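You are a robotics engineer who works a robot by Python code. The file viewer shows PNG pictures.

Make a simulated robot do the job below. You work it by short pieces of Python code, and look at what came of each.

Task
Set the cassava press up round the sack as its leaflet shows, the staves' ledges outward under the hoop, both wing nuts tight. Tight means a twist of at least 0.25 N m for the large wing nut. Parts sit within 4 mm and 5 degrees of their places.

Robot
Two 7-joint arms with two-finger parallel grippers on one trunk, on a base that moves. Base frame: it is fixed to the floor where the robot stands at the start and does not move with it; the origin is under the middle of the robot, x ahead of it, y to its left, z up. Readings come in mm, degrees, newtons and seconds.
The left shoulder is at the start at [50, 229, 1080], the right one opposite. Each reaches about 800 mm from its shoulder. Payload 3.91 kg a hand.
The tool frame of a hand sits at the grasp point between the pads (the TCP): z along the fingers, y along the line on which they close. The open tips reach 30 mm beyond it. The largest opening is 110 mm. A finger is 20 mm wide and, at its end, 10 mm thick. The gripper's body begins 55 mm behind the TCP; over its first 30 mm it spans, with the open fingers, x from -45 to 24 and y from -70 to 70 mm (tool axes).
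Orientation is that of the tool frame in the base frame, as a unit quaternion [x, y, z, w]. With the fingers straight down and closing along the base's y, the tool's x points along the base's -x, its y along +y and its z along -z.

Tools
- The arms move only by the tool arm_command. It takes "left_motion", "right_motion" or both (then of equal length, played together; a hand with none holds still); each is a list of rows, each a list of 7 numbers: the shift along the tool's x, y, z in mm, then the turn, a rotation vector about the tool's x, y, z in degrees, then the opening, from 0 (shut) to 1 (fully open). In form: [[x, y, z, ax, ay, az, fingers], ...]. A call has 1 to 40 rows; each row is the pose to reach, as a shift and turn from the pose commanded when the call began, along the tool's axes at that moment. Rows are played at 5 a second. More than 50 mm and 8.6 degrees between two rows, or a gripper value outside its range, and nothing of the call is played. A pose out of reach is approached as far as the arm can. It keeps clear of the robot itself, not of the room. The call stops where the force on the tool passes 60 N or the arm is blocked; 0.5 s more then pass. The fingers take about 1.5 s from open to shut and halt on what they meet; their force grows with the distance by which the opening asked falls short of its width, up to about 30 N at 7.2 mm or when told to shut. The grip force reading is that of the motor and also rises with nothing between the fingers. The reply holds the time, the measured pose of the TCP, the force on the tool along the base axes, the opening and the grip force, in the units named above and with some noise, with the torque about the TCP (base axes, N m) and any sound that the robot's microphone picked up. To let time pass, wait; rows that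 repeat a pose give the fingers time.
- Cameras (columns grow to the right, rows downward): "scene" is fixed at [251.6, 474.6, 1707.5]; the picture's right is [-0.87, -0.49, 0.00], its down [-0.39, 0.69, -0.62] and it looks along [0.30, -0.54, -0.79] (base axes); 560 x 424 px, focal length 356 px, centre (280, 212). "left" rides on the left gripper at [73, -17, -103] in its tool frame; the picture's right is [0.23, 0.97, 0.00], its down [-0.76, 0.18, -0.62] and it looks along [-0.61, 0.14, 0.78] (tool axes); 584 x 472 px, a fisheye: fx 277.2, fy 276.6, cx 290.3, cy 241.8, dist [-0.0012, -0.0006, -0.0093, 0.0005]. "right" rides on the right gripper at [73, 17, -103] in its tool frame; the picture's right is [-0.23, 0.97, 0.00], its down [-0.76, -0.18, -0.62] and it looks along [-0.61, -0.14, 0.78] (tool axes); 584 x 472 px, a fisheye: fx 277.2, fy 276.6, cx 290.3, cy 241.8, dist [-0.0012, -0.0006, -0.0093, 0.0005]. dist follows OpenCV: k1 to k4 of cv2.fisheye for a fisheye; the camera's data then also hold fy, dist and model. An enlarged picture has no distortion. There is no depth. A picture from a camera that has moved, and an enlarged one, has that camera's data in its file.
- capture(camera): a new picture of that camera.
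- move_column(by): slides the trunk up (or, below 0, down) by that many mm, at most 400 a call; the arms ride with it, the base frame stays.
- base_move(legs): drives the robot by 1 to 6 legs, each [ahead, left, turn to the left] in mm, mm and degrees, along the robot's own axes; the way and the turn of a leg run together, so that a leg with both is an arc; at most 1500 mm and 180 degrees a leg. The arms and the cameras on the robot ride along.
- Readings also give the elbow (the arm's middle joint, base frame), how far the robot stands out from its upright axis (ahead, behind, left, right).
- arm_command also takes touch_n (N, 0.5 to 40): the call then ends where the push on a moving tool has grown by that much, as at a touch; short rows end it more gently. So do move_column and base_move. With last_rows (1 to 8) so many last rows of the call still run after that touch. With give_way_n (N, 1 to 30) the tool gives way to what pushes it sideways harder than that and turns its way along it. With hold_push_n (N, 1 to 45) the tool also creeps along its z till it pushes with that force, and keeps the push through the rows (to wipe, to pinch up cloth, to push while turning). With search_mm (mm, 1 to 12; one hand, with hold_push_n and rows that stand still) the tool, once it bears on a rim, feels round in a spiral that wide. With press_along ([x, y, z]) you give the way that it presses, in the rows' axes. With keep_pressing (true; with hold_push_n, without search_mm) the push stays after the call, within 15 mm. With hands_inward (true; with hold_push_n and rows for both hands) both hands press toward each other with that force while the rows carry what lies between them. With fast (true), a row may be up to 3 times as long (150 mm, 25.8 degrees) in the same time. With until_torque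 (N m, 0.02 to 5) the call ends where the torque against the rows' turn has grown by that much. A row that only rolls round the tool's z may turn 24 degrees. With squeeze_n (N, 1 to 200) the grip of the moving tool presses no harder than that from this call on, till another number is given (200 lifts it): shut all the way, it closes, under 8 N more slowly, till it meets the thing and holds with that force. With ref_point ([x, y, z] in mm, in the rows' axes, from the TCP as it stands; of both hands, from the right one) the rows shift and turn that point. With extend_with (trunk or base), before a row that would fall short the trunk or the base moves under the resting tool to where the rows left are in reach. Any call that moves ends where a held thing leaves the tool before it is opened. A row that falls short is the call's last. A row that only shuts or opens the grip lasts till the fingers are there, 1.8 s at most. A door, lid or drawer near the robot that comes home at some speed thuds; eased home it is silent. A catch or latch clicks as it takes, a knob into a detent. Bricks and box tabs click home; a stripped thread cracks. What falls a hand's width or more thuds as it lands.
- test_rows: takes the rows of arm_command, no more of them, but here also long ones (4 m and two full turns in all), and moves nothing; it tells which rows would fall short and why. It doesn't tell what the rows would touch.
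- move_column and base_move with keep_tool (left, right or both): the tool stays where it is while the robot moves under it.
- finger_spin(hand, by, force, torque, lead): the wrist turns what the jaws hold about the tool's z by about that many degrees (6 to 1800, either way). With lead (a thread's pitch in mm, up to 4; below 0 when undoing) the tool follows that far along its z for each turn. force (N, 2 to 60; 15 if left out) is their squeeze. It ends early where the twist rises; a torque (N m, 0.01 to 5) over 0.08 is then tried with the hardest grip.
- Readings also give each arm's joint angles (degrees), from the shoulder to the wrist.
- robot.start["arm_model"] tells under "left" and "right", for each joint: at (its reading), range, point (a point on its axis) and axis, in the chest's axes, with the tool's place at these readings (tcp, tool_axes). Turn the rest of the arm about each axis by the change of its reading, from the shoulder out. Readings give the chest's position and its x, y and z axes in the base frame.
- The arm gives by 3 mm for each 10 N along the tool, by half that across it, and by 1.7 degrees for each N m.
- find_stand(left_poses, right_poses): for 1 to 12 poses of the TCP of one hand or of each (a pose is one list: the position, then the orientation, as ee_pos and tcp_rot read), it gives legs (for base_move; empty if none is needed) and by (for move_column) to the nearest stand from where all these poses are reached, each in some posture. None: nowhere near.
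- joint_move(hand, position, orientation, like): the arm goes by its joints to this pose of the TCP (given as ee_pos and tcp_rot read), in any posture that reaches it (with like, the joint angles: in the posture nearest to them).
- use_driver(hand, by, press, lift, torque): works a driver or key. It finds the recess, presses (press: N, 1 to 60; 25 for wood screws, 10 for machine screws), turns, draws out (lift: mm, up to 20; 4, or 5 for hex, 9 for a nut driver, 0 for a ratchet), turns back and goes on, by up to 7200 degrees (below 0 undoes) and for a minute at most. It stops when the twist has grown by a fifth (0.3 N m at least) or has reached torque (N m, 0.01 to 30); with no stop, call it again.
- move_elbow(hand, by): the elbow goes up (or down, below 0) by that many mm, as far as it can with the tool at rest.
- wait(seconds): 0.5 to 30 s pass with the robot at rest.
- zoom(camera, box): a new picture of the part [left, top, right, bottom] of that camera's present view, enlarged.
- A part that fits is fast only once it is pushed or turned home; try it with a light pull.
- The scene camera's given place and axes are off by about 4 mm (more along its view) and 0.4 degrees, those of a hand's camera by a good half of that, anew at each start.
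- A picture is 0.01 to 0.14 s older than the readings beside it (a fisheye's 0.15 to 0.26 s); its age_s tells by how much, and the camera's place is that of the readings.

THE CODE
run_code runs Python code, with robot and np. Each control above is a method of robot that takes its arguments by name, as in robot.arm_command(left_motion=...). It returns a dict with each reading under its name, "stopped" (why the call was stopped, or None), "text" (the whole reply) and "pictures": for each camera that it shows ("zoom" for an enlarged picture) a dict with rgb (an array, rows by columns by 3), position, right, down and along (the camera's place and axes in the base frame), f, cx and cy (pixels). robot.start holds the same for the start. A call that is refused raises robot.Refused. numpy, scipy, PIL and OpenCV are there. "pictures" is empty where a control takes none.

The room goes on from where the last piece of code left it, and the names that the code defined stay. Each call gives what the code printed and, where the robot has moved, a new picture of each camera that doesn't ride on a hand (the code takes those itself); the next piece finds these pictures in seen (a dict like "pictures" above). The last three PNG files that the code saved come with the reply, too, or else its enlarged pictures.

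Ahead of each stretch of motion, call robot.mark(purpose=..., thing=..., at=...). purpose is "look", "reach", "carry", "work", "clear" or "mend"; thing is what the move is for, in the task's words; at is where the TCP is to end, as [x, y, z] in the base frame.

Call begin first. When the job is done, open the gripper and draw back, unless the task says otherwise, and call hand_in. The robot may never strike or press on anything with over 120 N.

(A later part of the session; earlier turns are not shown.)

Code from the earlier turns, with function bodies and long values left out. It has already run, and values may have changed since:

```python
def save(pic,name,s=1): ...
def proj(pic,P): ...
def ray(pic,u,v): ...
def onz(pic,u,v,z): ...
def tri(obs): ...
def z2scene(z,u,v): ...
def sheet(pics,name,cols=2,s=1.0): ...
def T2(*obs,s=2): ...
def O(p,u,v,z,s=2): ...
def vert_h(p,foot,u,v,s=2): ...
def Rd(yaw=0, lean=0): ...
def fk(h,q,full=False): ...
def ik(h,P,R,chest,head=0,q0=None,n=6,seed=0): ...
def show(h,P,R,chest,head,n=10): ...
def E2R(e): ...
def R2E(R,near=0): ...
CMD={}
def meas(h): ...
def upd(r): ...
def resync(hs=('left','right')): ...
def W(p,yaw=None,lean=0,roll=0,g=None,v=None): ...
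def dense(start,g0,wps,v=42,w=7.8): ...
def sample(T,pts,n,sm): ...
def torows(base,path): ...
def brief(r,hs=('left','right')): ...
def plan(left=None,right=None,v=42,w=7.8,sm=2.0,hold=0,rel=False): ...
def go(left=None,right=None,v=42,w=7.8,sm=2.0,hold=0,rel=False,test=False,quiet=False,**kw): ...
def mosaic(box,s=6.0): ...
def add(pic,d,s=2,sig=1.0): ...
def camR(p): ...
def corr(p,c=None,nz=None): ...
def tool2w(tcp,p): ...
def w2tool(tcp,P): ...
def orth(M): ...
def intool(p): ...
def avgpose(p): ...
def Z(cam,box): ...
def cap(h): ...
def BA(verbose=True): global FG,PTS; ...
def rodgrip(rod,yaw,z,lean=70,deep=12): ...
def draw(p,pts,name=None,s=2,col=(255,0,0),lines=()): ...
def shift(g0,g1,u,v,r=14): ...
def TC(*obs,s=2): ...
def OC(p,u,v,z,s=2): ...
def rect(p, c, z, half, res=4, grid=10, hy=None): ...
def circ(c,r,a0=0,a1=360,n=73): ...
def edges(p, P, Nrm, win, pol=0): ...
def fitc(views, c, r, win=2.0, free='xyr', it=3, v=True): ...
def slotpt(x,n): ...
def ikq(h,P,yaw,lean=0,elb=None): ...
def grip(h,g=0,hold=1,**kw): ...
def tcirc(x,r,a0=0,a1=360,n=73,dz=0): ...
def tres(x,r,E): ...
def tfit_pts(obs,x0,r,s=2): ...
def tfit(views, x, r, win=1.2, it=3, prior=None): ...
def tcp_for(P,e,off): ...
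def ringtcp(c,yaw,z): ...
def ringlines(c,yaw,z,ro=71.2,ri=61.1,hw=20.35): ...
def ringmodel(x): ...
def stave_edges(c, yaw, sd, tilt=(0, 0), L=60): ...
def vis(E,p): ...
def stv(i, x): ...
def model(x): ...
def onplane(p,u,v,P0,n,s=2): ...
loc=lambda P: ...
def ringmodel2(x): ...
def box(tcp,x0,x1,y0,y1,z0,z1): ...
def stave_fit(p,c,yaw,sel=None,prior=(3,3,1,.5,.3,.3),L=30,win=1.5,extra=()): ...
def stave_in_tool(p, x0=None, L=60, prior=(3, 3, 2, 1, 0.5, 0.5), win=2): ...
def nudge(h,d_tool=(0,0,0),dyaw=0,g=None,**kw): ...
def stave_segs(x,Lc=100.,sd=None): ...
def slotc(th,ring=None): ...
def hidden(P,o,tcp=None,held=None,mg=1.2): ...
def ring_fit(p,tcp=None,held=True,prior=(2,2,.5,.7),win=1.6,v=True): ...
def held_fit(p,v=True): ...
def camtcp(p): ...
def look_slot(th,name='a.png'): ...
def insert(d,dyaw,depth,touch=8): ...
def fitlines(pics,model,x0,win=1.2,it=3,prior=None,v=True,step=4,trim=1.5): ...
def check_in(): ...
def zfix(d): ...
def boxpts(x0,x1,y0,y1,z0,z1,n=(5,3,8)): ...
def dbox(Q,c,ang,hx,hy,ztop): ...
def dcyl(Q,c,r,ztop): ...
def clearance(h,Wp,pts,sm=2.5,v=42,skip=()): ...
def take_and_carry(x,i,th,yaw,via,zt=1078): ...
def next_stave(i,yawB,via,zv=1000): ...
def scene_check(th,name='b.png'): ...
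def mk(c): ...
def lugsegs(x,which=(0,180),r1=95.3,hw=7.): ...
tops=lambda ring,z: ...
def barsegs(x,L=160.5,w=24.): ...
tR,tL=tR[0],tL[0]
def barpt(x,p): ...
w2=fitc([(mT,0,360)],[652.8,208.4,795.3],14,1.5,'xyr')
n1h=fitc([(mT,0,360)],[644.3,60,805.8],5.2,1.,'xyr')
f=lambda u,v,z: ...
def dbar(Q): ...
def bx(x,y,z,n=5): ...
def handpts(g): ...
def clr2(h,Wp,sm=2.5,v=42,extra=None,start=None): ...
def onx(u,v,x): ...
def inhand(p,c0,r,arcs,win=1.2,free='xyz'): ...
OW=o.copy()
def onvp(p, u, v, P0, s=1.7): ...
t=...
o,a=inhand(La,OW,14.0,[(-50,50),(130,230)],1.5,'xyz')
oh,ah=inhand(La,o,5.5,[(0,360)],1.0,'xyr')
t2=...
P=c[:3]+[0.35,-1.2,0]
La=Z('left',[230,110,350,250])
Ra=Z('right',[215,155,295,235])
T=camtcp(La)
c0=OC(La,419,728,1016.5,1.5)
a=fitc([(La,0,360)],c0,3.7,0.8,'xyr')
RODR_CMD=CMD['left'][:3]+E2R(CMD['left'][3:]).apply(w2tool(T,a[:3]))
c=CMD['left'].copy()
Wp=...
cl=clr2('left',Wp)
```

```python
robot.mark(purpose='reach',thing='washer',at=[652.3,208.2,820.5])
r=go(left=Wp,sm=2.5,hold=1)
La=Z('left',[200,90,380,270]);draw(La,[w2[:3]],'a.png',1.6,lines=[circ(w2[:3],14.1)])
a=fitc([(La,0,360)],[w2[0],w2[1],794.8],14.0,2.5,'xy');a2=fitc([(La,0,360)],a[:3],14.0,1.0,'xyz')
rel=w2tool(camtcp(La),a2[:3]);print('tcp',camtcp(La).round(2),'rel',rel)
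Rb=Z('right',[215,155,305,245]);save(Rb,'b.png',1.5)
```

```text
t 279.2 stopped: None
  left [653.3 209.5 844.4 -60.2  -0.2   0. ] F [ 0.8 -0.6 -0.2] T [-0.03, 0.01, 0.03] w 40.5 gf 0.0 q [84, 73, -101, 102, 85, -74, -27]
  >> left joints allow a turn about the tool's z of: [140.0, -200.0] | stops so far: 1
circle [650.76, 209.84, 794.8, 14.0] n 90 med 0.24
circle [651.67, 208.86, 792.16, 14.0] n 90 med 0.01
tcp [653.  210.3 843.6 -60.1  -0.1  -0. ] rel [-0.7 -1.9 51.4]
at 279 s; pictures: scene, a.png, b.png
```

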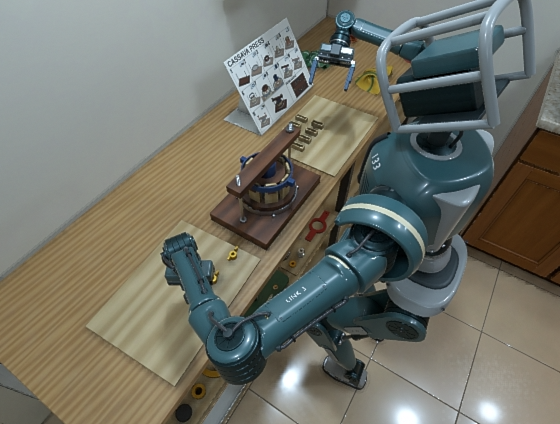

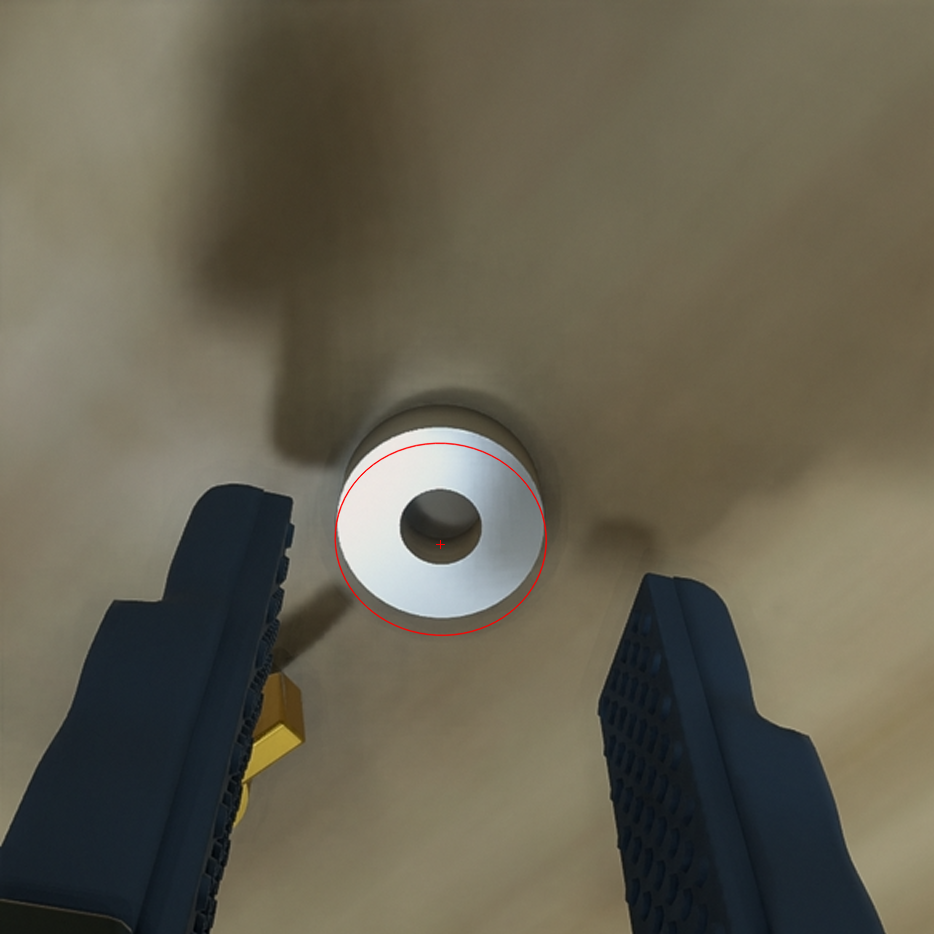

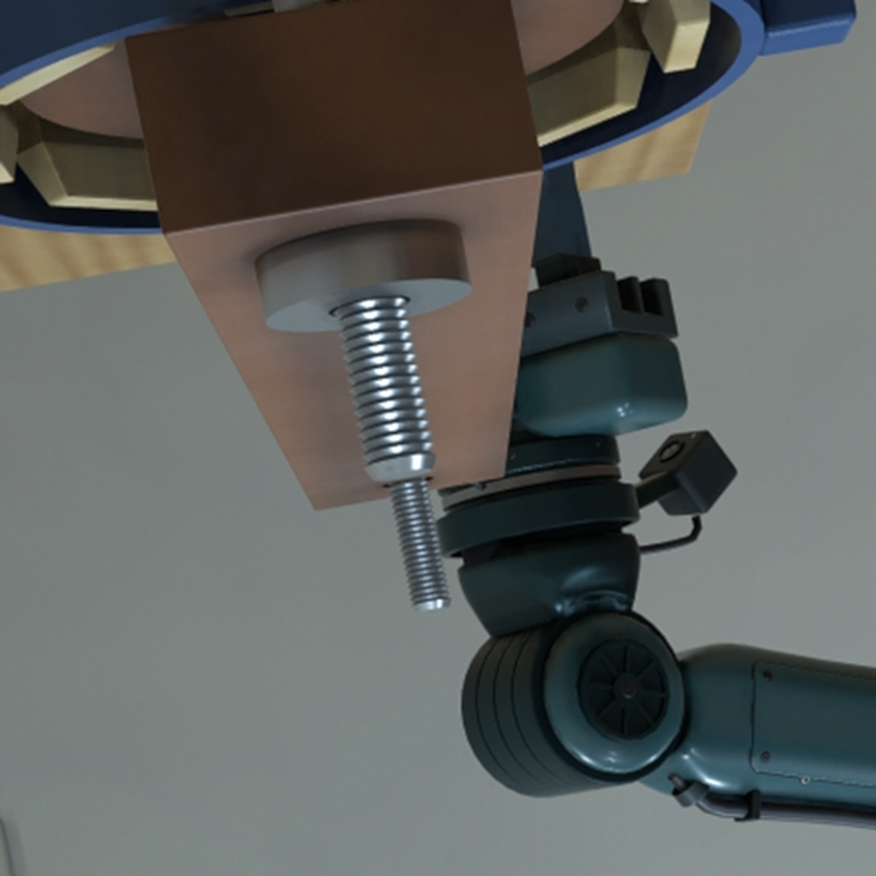

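```python
r=nudge('left',(-0.7,-1.5,26.0),g=0.36,v=12,sm=1.5,touch_n=3)
if not r['stopped']:
    r=grip('left',0,hold=1)
Lb=Z('left',[200,110,380,290]);save(Lb,'a.png',1.4)
o,a=inhand(Lb,[0,0,25.3],5.5,[(0,360)],2.0,'xy');print(o)
y0=CMD['left'][3]
o,a=inhand(Lb,o,14.0,[(y0-50,y0+50),(y0+130,y0+230)],1.5,'xyz');print('outer',o,a)
OW=o.copy()
e=[-60,0,0]
Pt=tcp_for([tL[0],tL[1],tL[2]+5+6],e,OW);print(Pt)
c=CMD['left'].copy()
Wp=[W([c[0],c[1],880],-60,v=30),W([c[0]+8,c[1]-50,1010],-60),W([Pt[0]-3,Pt[1]+70,1070],-60),W([Pt[0],Pt[1],1068],-60,v=28),W(Pt,-60,v=12)]
cl=clr2('left',Wp,extra=bx((-14,14),(-14,14),(25,32)));print(cl)
go(left=Wp,sm=2.5,test=True)
```

```text
t 280.9 stopped: None
  left [652.  209.2 819.2 -60.2  -0.    0. ] F [-0.2 -0.4  0.1] T [0.02, -0.03, 0.0] w 40.5 gf 0.0 q [81, 71, -102, 101, 83, -71, -27]
  >> left joints allow a turn about the tool's z of: [140.0, -200.0] | stops so far: 1
t 281.6 stopped: None
  left [652.  209.2 819.  -60.2  -0.    0. ] F [ 0.3 -0.8  0.4] T [-0.01, -0.01, 0.01] w 25.0 gf 29.7 q [81, 71, -102, 101, 83, -71, -27]
  >> left joints allow a turn about the tool's z of: [140.0, -200.0] | stops so far: 1
[-2.   0.3 25.3]
outer [-0.5 -0.  22.8] [651.3 208.2 796.1  14. ]
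[ 676.8  -52.5 1050.6]
({'rod0': 1.6, 'bar': 33.6}, 16)
16 rows: every row is in reach
at 282 s; pictures: scene, a.png
```

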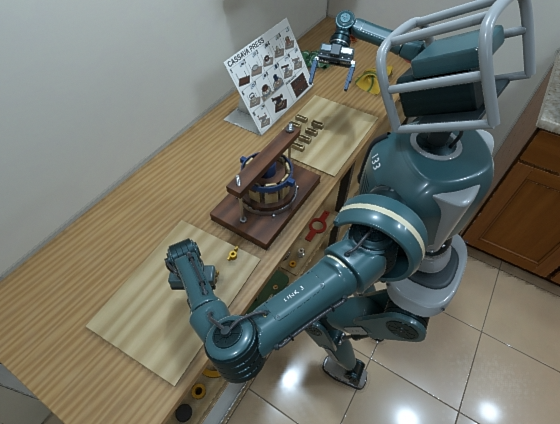

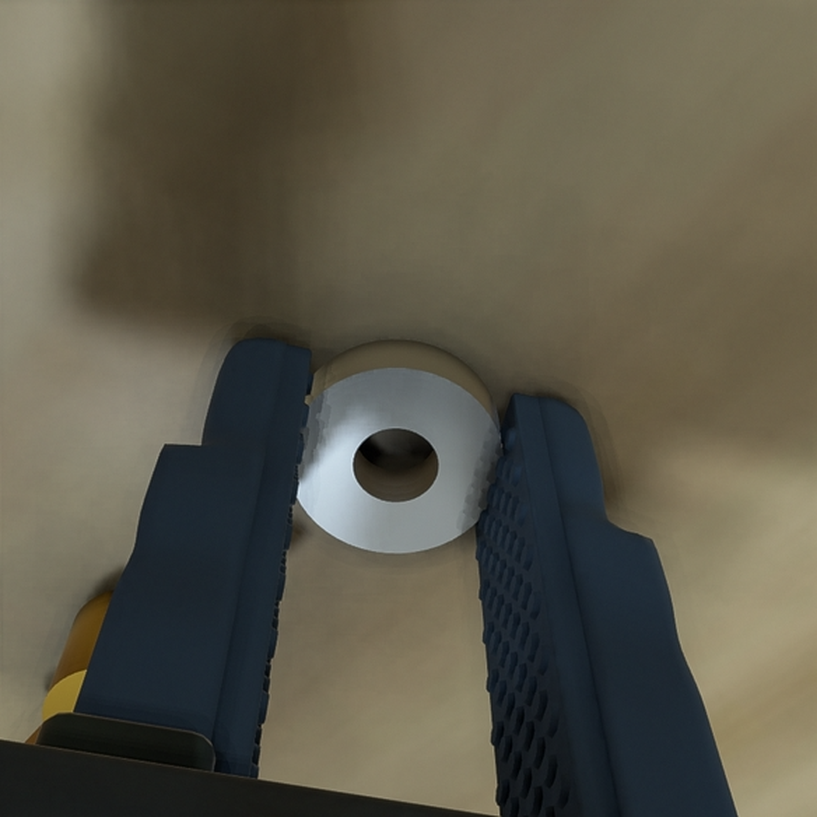

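```python
Lb=Z('left',[245,160,335,250])
T=camtcp(Lb)
o,a=inhand(Lb,[-0.5,0,23.5],14.0,[(y0-45,y0+45),(y0+135,y0+225)],1.5,'xyz');print('outer',o,a)
oh,ah=inhand(Lb,o,5.55,[(0,360)],1.0,'xyr');print('hole',oh,ah)
draw(Lb,[],'a.png',1.7,lines=[circ(a[:3],14),circ(a[:3]-[0,0,6],14),circ(a[:3]-[0,0,8],14),circ(ah[:3],ah[3]),circ(ah[:3]-[0,0,8],ah[3])])
```

```text
outer [-0.6 -0.  23. ] [651.3 208.1 795.9  14. ]
hole [-0.6 -0.  23. ] [651.3 208.1 795.9   5.6]
at 282 s; pictures: a.png
```

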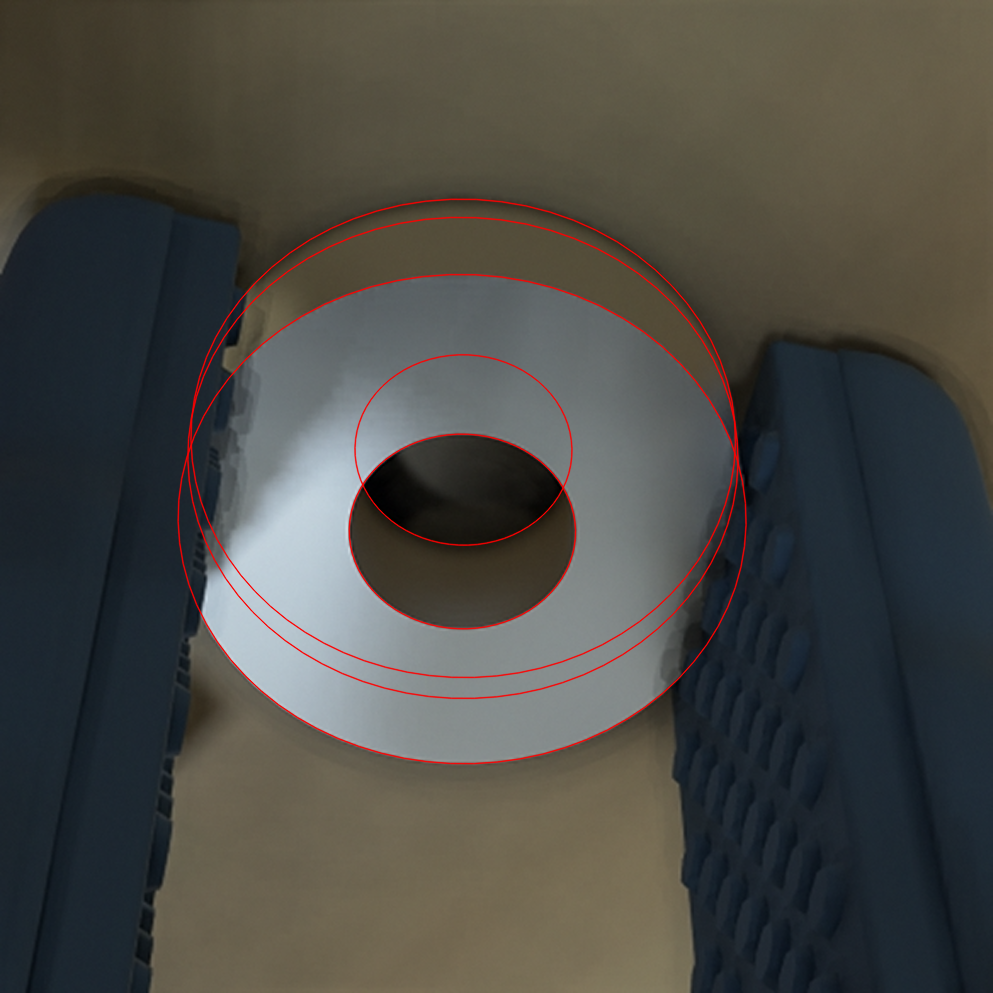

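```python
OW=o.copy()
Pt=tcp_for([tL[0],tL[1],tL[2]+5+8],e,OW);print(Pt)
c=CMD['left'].copy()
Wp=[W([c[0],c[1],880],-60,v=30),W([c[0]+8,c[1]-50,1010],-60),W([Pt[0]-3,Pt[1]+70,1070],-60),W([Pt[0],Pt[1],1068],-60,v=28),W(Pt,-60,v=12)]
robot.mark(purpose='carry',thing='washer',at=[float(Pt[0]),float(Pt[1]),1016.5])
r=go(left=Wp,sm=2.5,hold=1)
La=Z('left',[230,110,350,250]);draw(La,[tL],'a.png',1.7,lines=[circ(tL,5),circ(tL-[0,0,31.6],5)])
Ra=Z('right',[238,200,286,248]);save(Ra,'b.png',1.7)
```

```text
[ 676.8  -52.4 1052.8]
t 285.1 stopped: None
  left [ 677.1  -52.9 1052.5  -60.2   -0.     0. ] F [-0.1 -0.1 -0.2] T [0.03, -0.02, -0.03] w 25.0 gf 30.2 q [106, 34, -90, 98, 104, -97, 6]
  >> left joints allow a turn about the tool's z of: [180.0, -170.0] | stops so far: 1
at 285 s; pictures: scene, a.png, b.png
```

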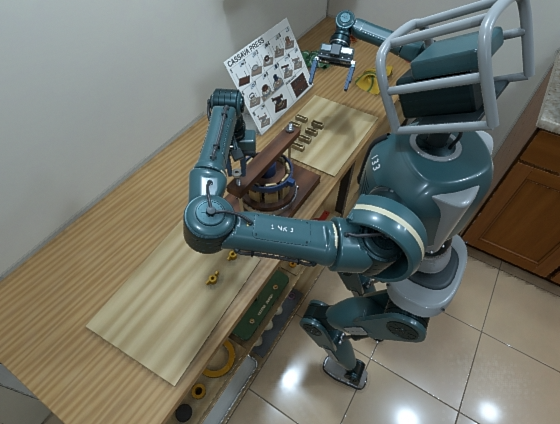

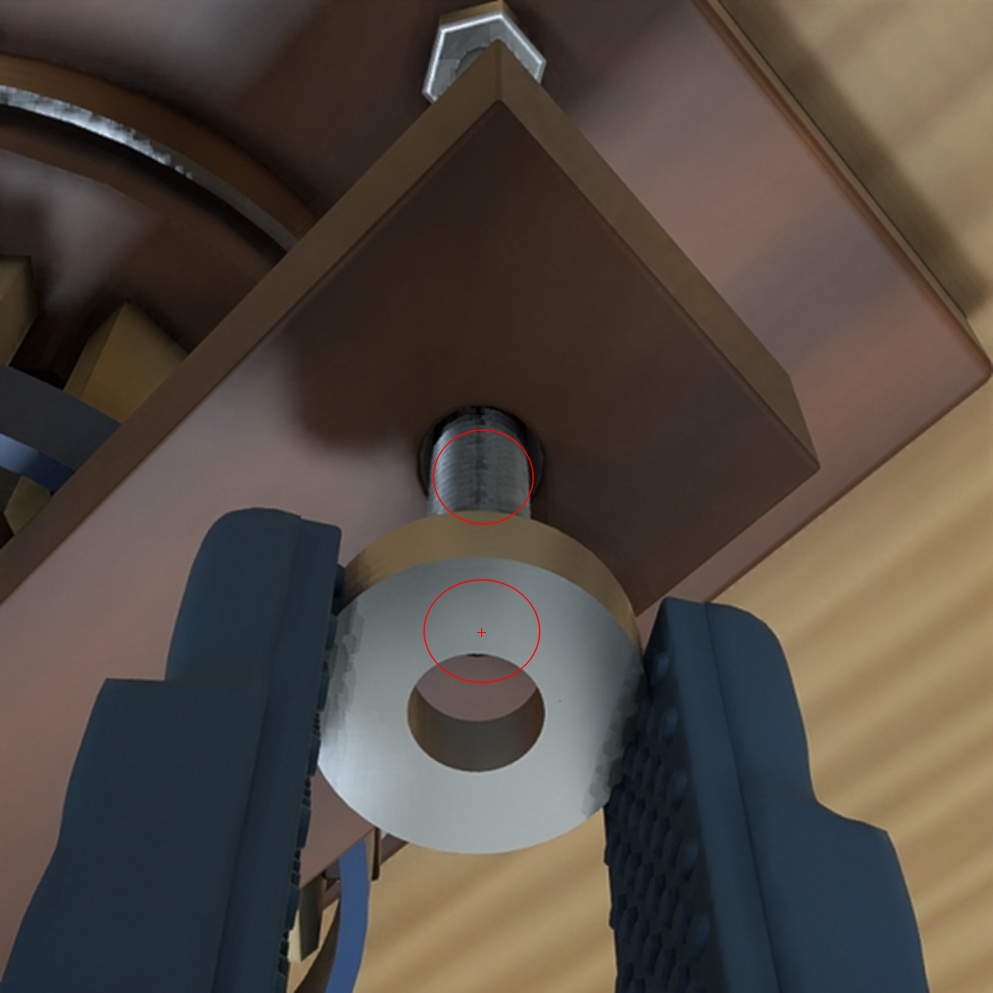

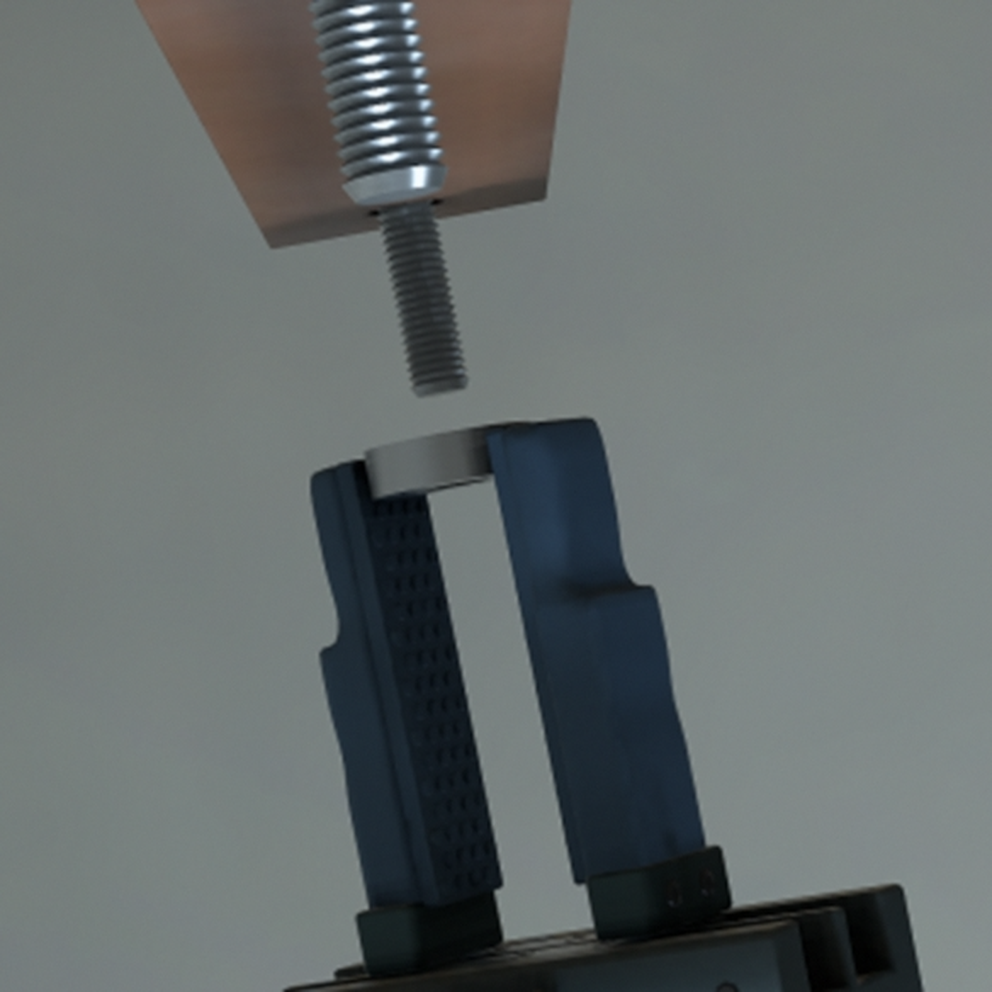

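```python
for nm,uv in dict(rl0=(381,222),rr0=(438,212),rl1=(411,384),rr1=(467,376),tipc=(441,393),wlb=(365,452),wlt=(374,497),f_l=(311,476),f_r=(598,422)).items():
    a,t=onvp(Ra,*uv,tL);print(nm,a.round(2))
print(t)
o,a=inhand(La,OW,14.0,[(y0-45,y0+45),(y0+135,y0+225)],1.5,'xyz');print('outer',o,a)
for nm,uv in dict(l=(429,500),r=(532,500),tipfar=(476,657),hl=(408,712),hr=(546,712)).items():
    b,t2=onvp(La,*uv,a[:3]);print(nm,b.round(2))
print(t2)
for gap in (5,6,7,8):
    P=OC(La,476,657,a[2]-8-gap-1.2,1.7);q=corr(La);d=P-np.array(q['position']);d[2]=0;d/=np.linalg.norm(d);print(gap,(P-d*4.9-a[:3]).round(2))
    P=OC(La,476,657,a[2]-8-gap,1.7);print('   flat',(P-d*3.95-a[:3]).round(2))
```

```text
rl0 [  4.8 987.6]
rr0 [ -4.7 987.7]
rl1 [   5.1 1014.6]
rr1 [  -4.2 1015. ]
tipc [   0.6 1017. ]
wlb [  14.6 1024.2]
wlt [  14.6 1031.7]
f_l [  24.  1026.4]
f_r [ -23.9 1026.4]
[ 1.  -0.1  0. ]
outer [-0.5 -0.  22.7] [ 677.1  -53.7 1029.4   14. ]
l [  4.9 989.3]
r [ -5.3 988.9]
tipfar [   0.1 1020.1]
hl [   5.5 1029.2]
hr [  -5.7 1028.8]
[-0.7 -0.7  0. ]
5 [ -1.4   1.5 -14.2]
   flat [ -1.3   1.3 -13. ]
6 [ -1.1   1.1 -15.2]
   flat [ -0.9   0.9 -14. ]
7 [ -0.7   0.7 -16.2]
   flat [ -0.5   0.5 -15. ]
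8 [ -0.3   0.2 -17.2]
   flat [ -0.1   0.1 -16. ]
at 285 s; pictures: none, as the robot has not moved
```

```python
c=CMD['left'].copy();P=c[:3]+[-0.4,0.5,0]
Wp=[W(P-[0,0,4],c[3],v=3),W(P-[0,0,10],c[3],v=2.5),W(P-[0,0,37.3],c[3],v=5)]
r=go(left=Wp,sm=1.5,touch_n=4)
La=Z('left',[230,110,350,250]);save(La,'a.png',1.5)
Ra=Z('right',[232,185,286,239]);save(Ra,'b.png',1.5)
```

```text
t 288.1 stopped: stopped in row 11 (left hand): the force on the tool changed by as much as was asked; the commanded pose now lies on the row's line, as far along as the tool got
  left [ 676.1  -51.7 1015.1  -60.2    0.3    0.2] F [1.2 0.3 0. ] T [0.01, 0.0, -0.02] w 25.0 gf 30.1 q [102, 36, -92, 100, 100, -93, 7]
  >> left joints allow a turn about the tool's z of: [180.0, -170.0] | stops so far: 1 | stopped in row 11 (left hand): the force on the tool changed by as much as was asked; the commanded pose now lies on the row's line, as far along as the tool got
at 288 s; pictures: scene, a.png, b.png
```

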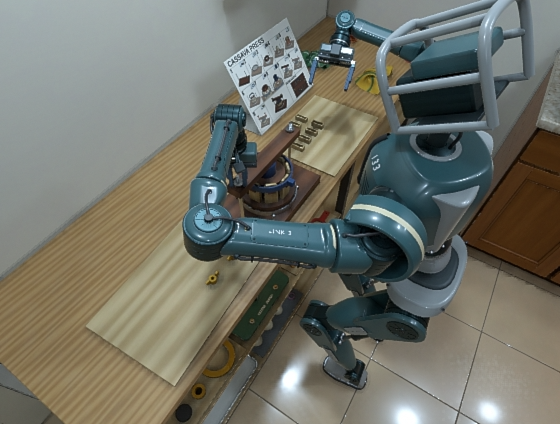

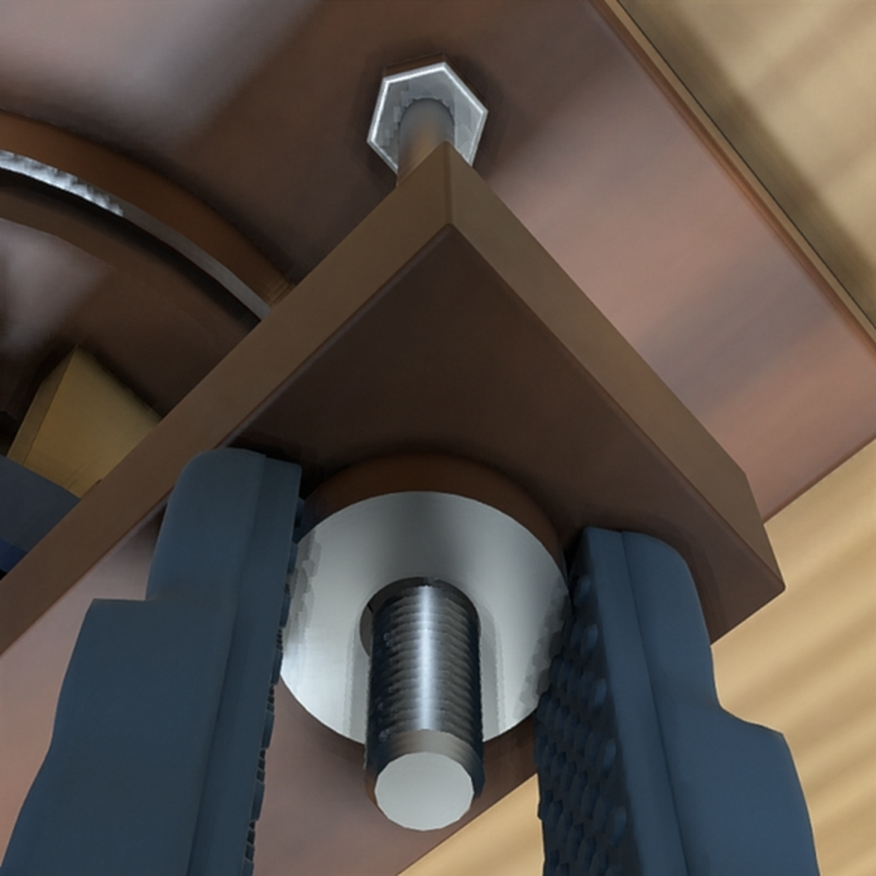

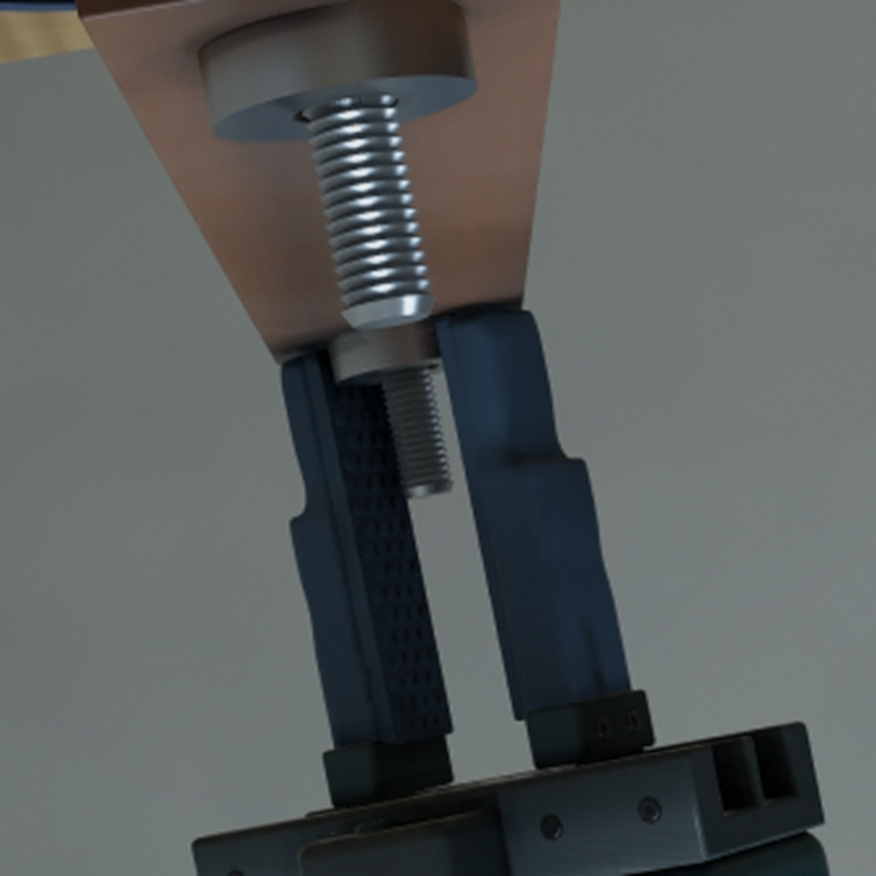

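```python
T=camtcp(La)
c0=OC(La,425,791,1016.5,1.5)
a=fitc([(La,0,360)],c0,3.95,0.8,'xy');a=fitc([(La,0,360)],a[:3],3.95,0.6,'xyz');print('rod tip in tool',w2tool(T,a[:3]),'tcp',T.round(2),'cmd',CMD['left'])
c=CMD['left'].copy()
robot.mark(purpose='clear',thing='washer',at=[c[0],c[1],1065])
r=grip('left',0.37,hold=0)
Wp=[W([c[0],c[1],1066],-60,v=22),W([660,20,1068],-75),W([643,62,1000],-88),W([643,59.6,930],-90.6),W([643,59.6,852],-90.6,g=0.33,v=32)]
cl=clr2('left',Wp);print(cl)
go(left=Wp,sm=2.5,test=True)
```

```text
circle [676.96, -52.32, 1016.5, 3.95] n 90 med 0.01
circle [676.79, -52.14, 1016.81, 3.95] n 90 med 0.02
rod tip in tool [-0.8  0.6 -1.3] tcp [ 675.9  -51.7 1015.6  -60.1    0.1    0.1] cmd [ 676.1  -51.7 1015.1  -60.2    0.3    0.2]
t 288.6 stopped: None
  left [ 676.   -53.7 1016.   -60.2    0.3    0.2] F [ 0.3 -0.9 -0.1] T [0.02, -0.01, 0.03] w 41.3 gf 0.0 q [102, 36, -92, 101, 100, -93, 8]
  >> left joints allow a turn about the tool's z of: [180.0, -170.0] | stops so far: 1
({'rod0': 14.8, 'bar': -0.1}, 13)
13 rows: every row is in reach
at 289 s; pictures: scene
```

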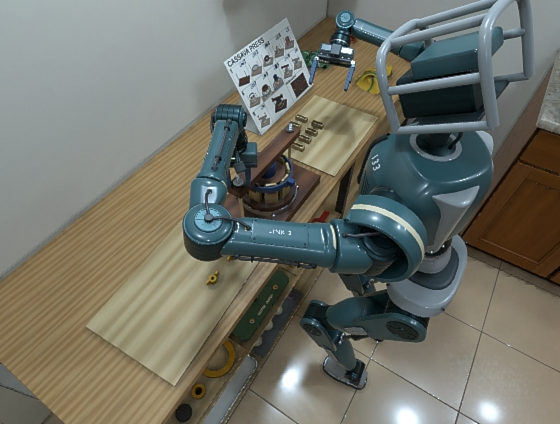

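```python
robot.mark(purpose='reach',thing='wing nut',at=[643,59.6,821])
r=go(left=Wp,sm=2.5,hold=2)
La=Z('left',[210,110,370,270]);draw(La,[n1h[:3]],'a.png',2,lines=[circ([n1h[0],n1h[1],804.5],11)])
Rb=Z('right',[215,155,305,245]);save(Rb,'b.png',1.5)
```

```text
t 291.7 stopped: None
  left [642.8  58.4 852.  -90.3  -0.1  -0.4] F [ 0.1  0.  -0.2] T [-0.02, 0.02, 0.01] w 37.1 gf 0.0 q [85, 56, -100, 112, 82, -78, -31]
  >> left joints allow a turn about the tool's z of: [140.0, -200.0] | stops so far: 1
at 292 s; pictures: scene, a.png, b.png
```

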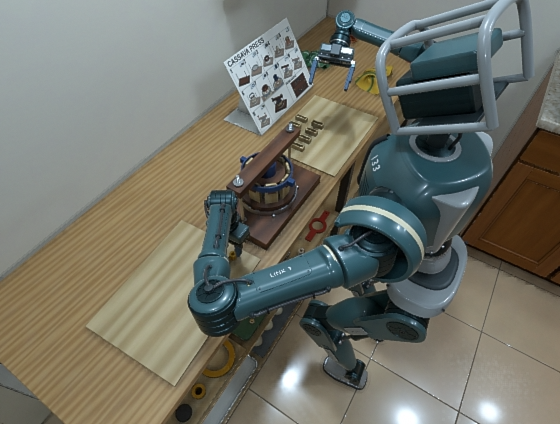

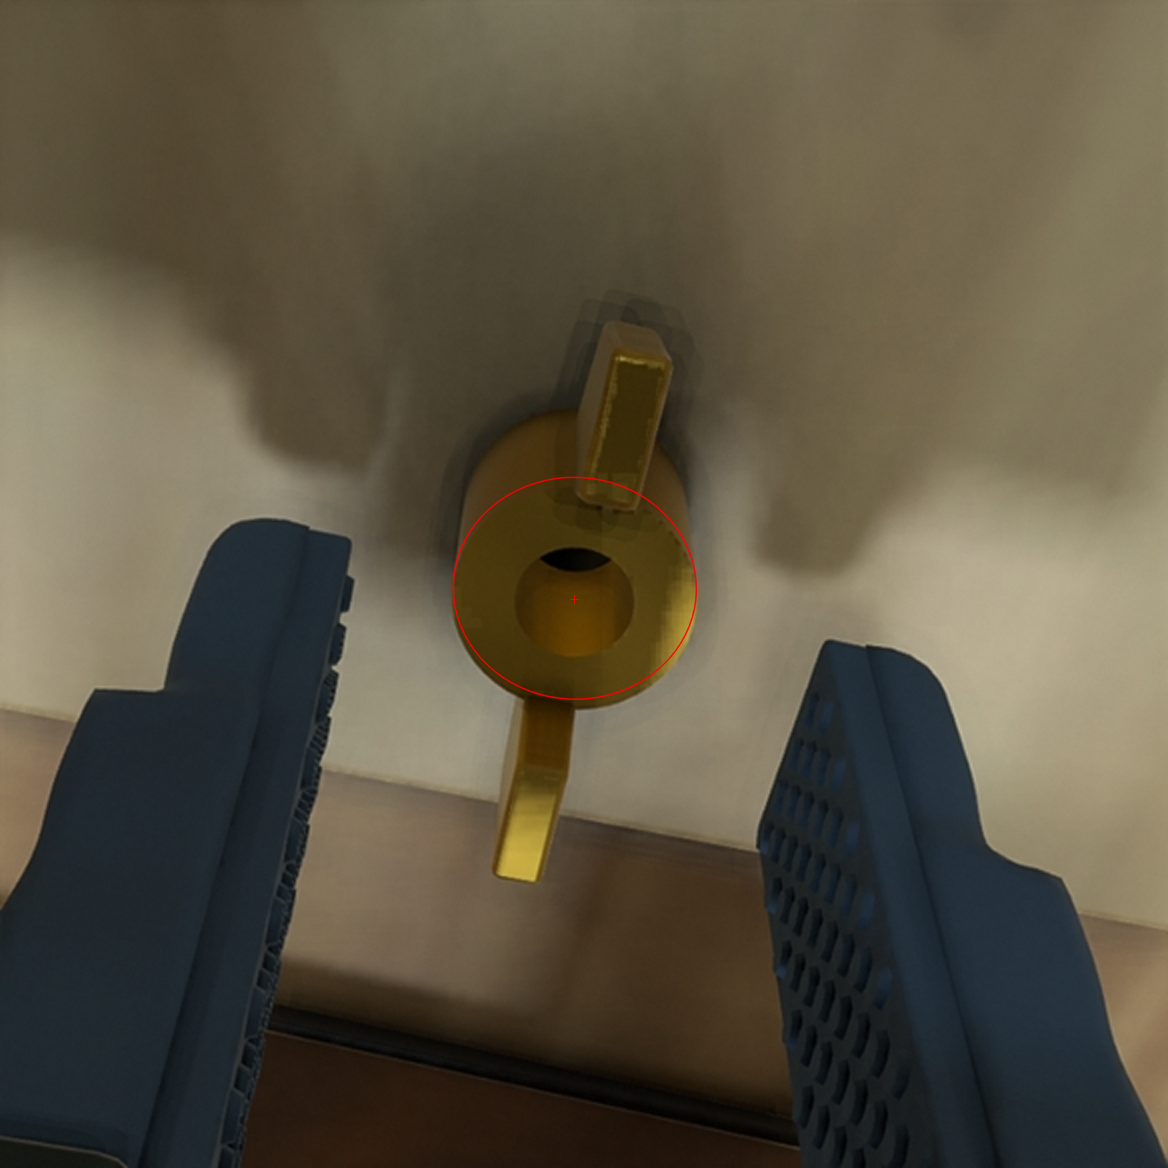

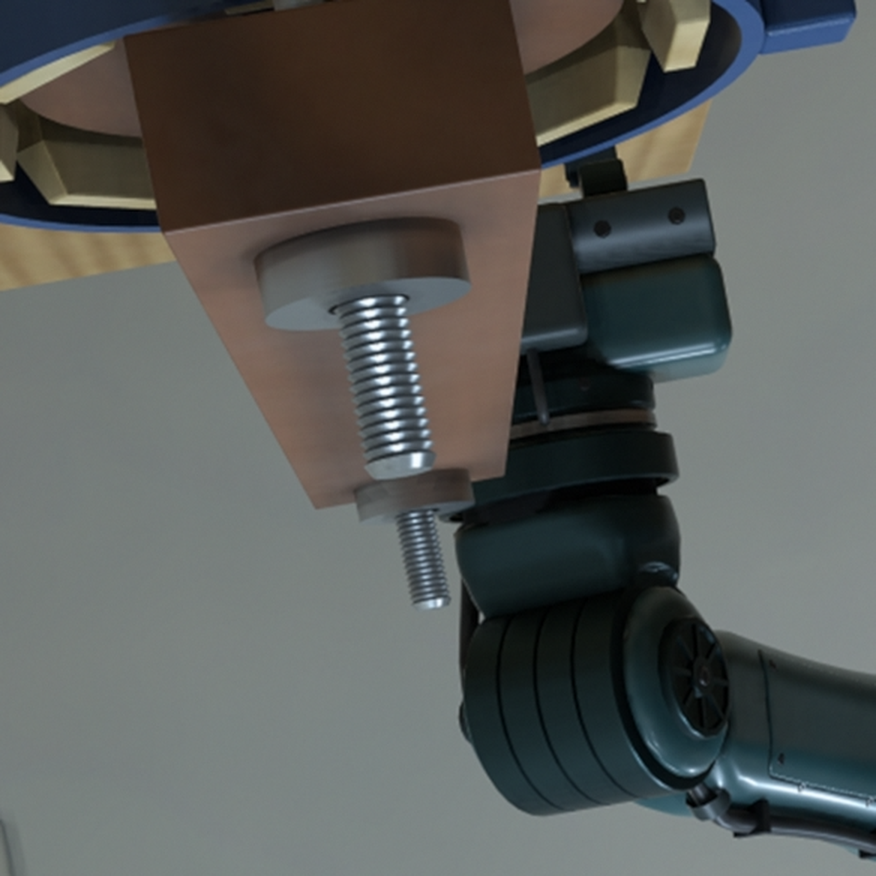

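```python
T=camtcp(La);print(T.round(2))
a=fitc([(La,0,360)],[n1h[0],n1h[1],805.8],5.25,1.0,'xy');a=fitc([(La,0,360)],a[:3],5.25,0.6,'xyz');print(w2tool(T,a[:3]))
b=fitc([(La,-70,30),(La,150,250)],a[:3],11,0.8,'xyz');print(w2tool(T,b[:3]))
h=fitc([(La,0,360)],b[:3],5.25,0.6,'xyr');print(w2tool(T,h[:3]))
bb=fitc([(La,105,160),(La,20,60)],b[:3]-[0,0,17],11,1.5,'z');print('height',b[2]-bb[2])
hb=fitc([(La,-125,-55)],h[:3]-[0,0,17],5.25,1.5,'z');print('height',b[2]-hb[2])
draw(La,[],'a.png',1.6,lines=[circ(b[:3],11),circ(bb[:3],11),circ(h[:3],h[3]),circ(hb[:3],5.25)])
A_=OC(La,643,357,b[2]+9);B_=OC(La,517,879,b[2]+9);print(A_,B_,(A_+B_)/2,np.degrees(np.arctan2(*(A_-B_)[1::-1])))
```

```text
[642.4  59.3 851.8 -90.3  -0.1  -0.4]
circle [642.73, 59.47, 805.8, 5.25] n 90 med 0.15
circle [642.3, 61.55, 809.97, 5.25] n 90 med 0.01
[ 2.2  0.2 41.8]
circle [642.68, 59.74, 806.29, 11.0] n 49 med 0.01
[ 0.4  0.6 45.5]
circle [642.67, 59.71, 806.29, 5.38] n 90 med 0.01
[ 0.4  0.6 45.5]
circle [642.68, 59.74, 788.79, 11.0] n 22 med 0.29
height 17.501886733255674
circle [642.67, 59.71, 789.26, 5.25] n 17 med 0.01
height 17.03322796268401
[642.3  85.8 815.3] [642.7  35.1 815.3] [642.5  60.5 815.3] 90.41247109009214
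at 292 s; pictures: a.png
```

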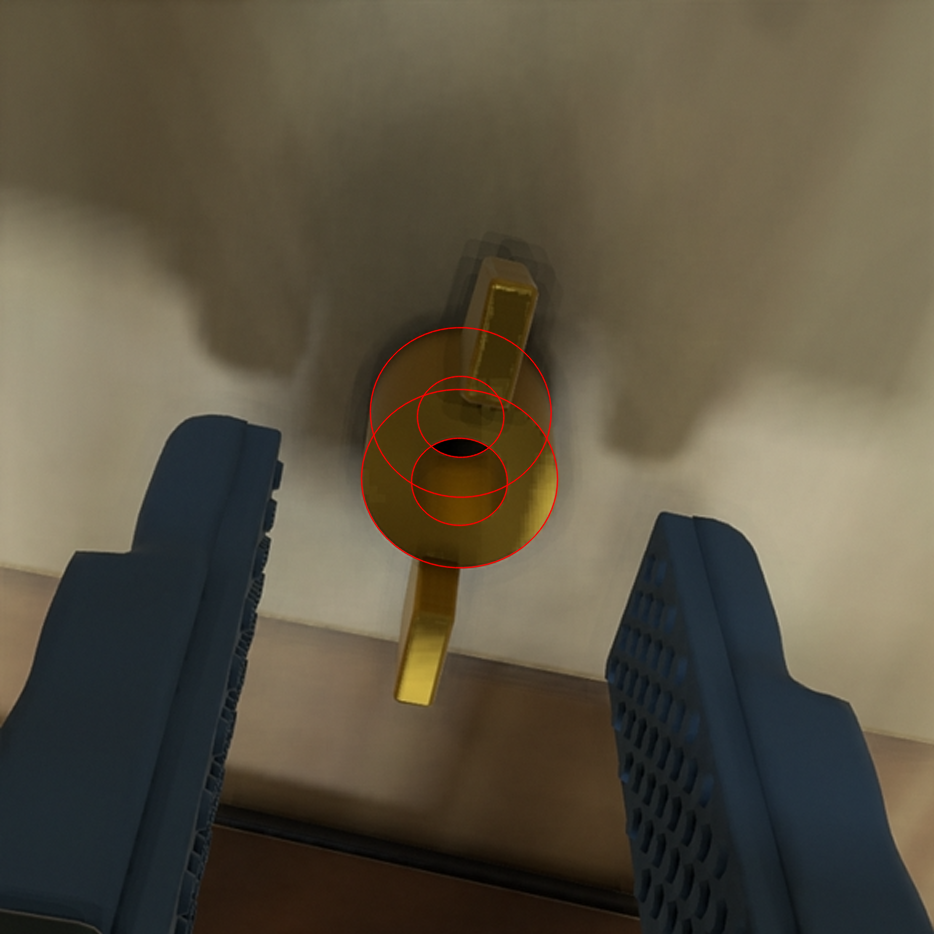

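```python
r=nudge('left',(0.4,0.5,30.2),g=0.3,v=12,sm=1.5,touch_n=3)
if not r['stopped']:
    r=grip('left',0,hold=2)
Lb=Z('left',[225,140,355,270]);T=camtcp(Lb)
y0=CMD['left'][3]
o,a=inhand(Lb,[0,0,15.3],5.38,[(0,360)],1.5,'xy');print(o)
o,a=inhand(Lb,o,11.0,[(y0+20,y0+55),(y0-55,y0-20),(y0+125,y0+160),(y0+200,y0+235)],0.8,'xyz');print('outer',o,a)
oh,ah=inhand(Lb,o,5.38,[(0,360)],0.6,'xyr');print('hole',oh,ah)
draw(Lb,[],'a.png',1.6,lines=[circ(a[:3],11),circ(a[:3]-[0,0,17.6],11),circ(ah[:3],ah[3]),circ(ah[:3]-[0,0,17.6],ah[3])])
```

```text
t 293.7 stopped: None
  left [643.2  60.9 822.2 -90.8  -0.1  -0.4] F [1.  0.  0.2] T [-0.03, -0.04, -0.06] w 33.2 gf 0.0 q [82, 55, -101, 110, 79, -75, -32]
  >> left joints allow a turn about the tool's z of: [140.0, -200.0] | stops so far: 1
t 294.9 stopped: None
  left [643.1  60.9 822.2 -90.8  -0.1  -0.4] F [ 0.  -0.3 -0.5] T [-0.01, -0.01, 0.02] w 20.7 gf 29.6 q [82, 55, -101, 110, 79, -75, -32]
  >> left joints allow a turn about the tool's z of: [140.0, -200.0] | stops so far: 1
[ 0.  -0.2 15.3]
outer [-0.7 -0.  16.5] [642.8  60.4 806.4  11. ]
hole [-0.7 -0.  16.5] [642.8  60.4 806.4   5.4]
at 295 s; pictures: scene, a.png
```

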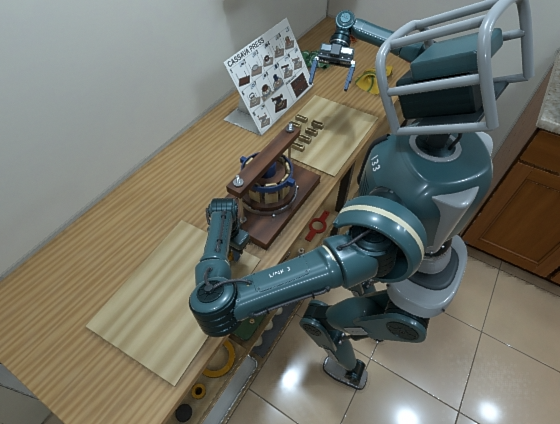

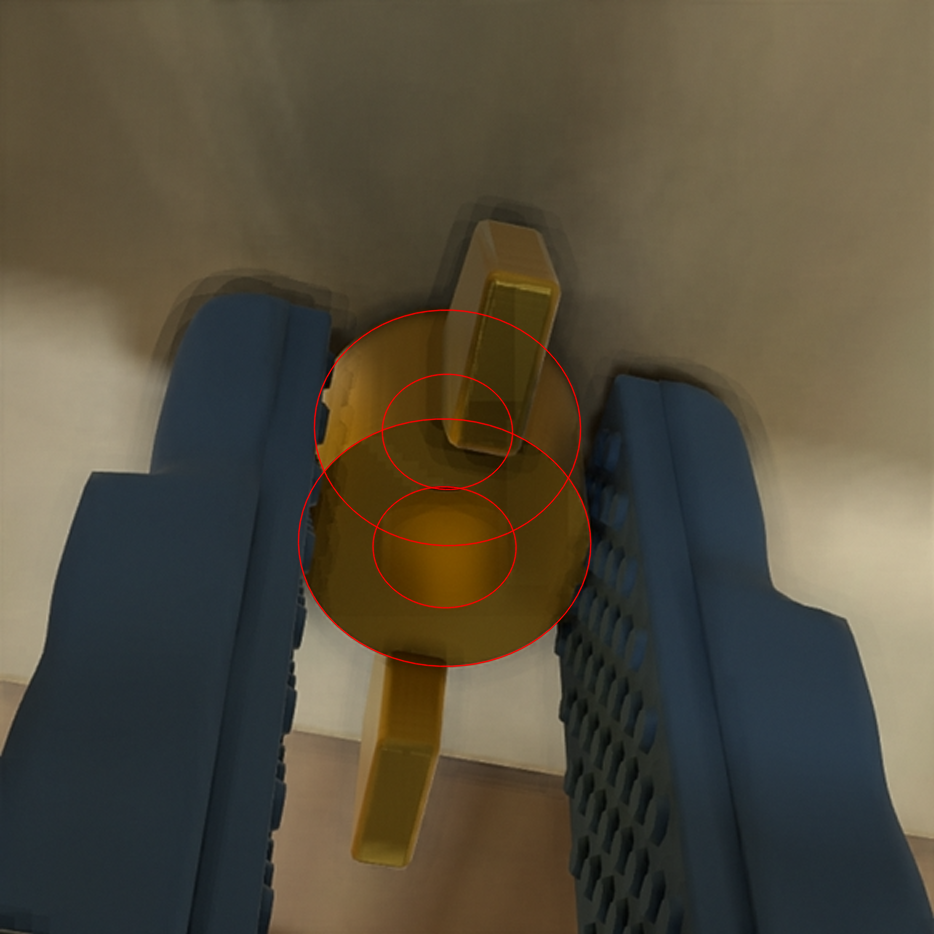

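```python
ON=np.array([o[0],o[1],o[2]+17.6]);print(ON)
CMD['left'][4]=-0.1;CMD['left'][5]=-0.35
e=[45,0,0]
RT=np.array([660.2,-322.5,1016.5])
Pt=tcp_for(RT+[0,0,7],e,ON);print(Pt)
c=CMD['left'].copy()
Wp=[W([c[0],c[1],890],-86,v=30),W([c[0]-8,c[1]+3,1020],-60),W([635,-10,1078],-38),W([Pt[0]-6,Pt[1]+45,1080],22),W([Pt[0],Pt[1],1075],36,v=25),W(Pt,45,v=12)]
NUTP=np.vstack([bx((-11,11),(-11,11),(16,34)),bx((-26,26),(-3,3),(7,24))])
cl=clr2('left',Wp,extra=NUTP);print(cl)
r=go(left=Wp,sm=2.5,test=True)
if min(cl[0].values())>4 and 'every row' in r['text']:
    robot.mark(purpose='carry',thing='wing nut',at=[float(Pt[0]),float(Pt[1]),float(Pt[2]-7)])
    r=go(left=Wp,sm=2.5,hold=2)
    La=Z('left',[230,110,350,250]);draw(La,[RT],'a.png',1.7,lines=[circ(RT,5),circ(RT-[0,0,23.6],14)])
    Ra=Z('right',[225,180,295,250]);save(Ra,'b.png',1.7)
```

```text
[-0.7 -0.  34.1]
[ 659.7 -323.  1057.6]
({'rod0': 33.6, 'rod1': 6.6, 'bar': 38.3}, 22)
22 rows: every row is in reach
t 299.8 stopped: None
  left [ 657.5 -322.3 1057.    44.9    0.2   -0.2] F [ 1.  -0.4 -0.7] T [0.01, -0.01, 0.01] w 20.7 gf 29.4 q [111, -14, -97, 58, 113, -91, 118]
  >> left joints allow a turn about the tool's z of: [290.0, -60.0] | stops so far: 1
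at 300 s; pictures: scene, a.png, b.png
```

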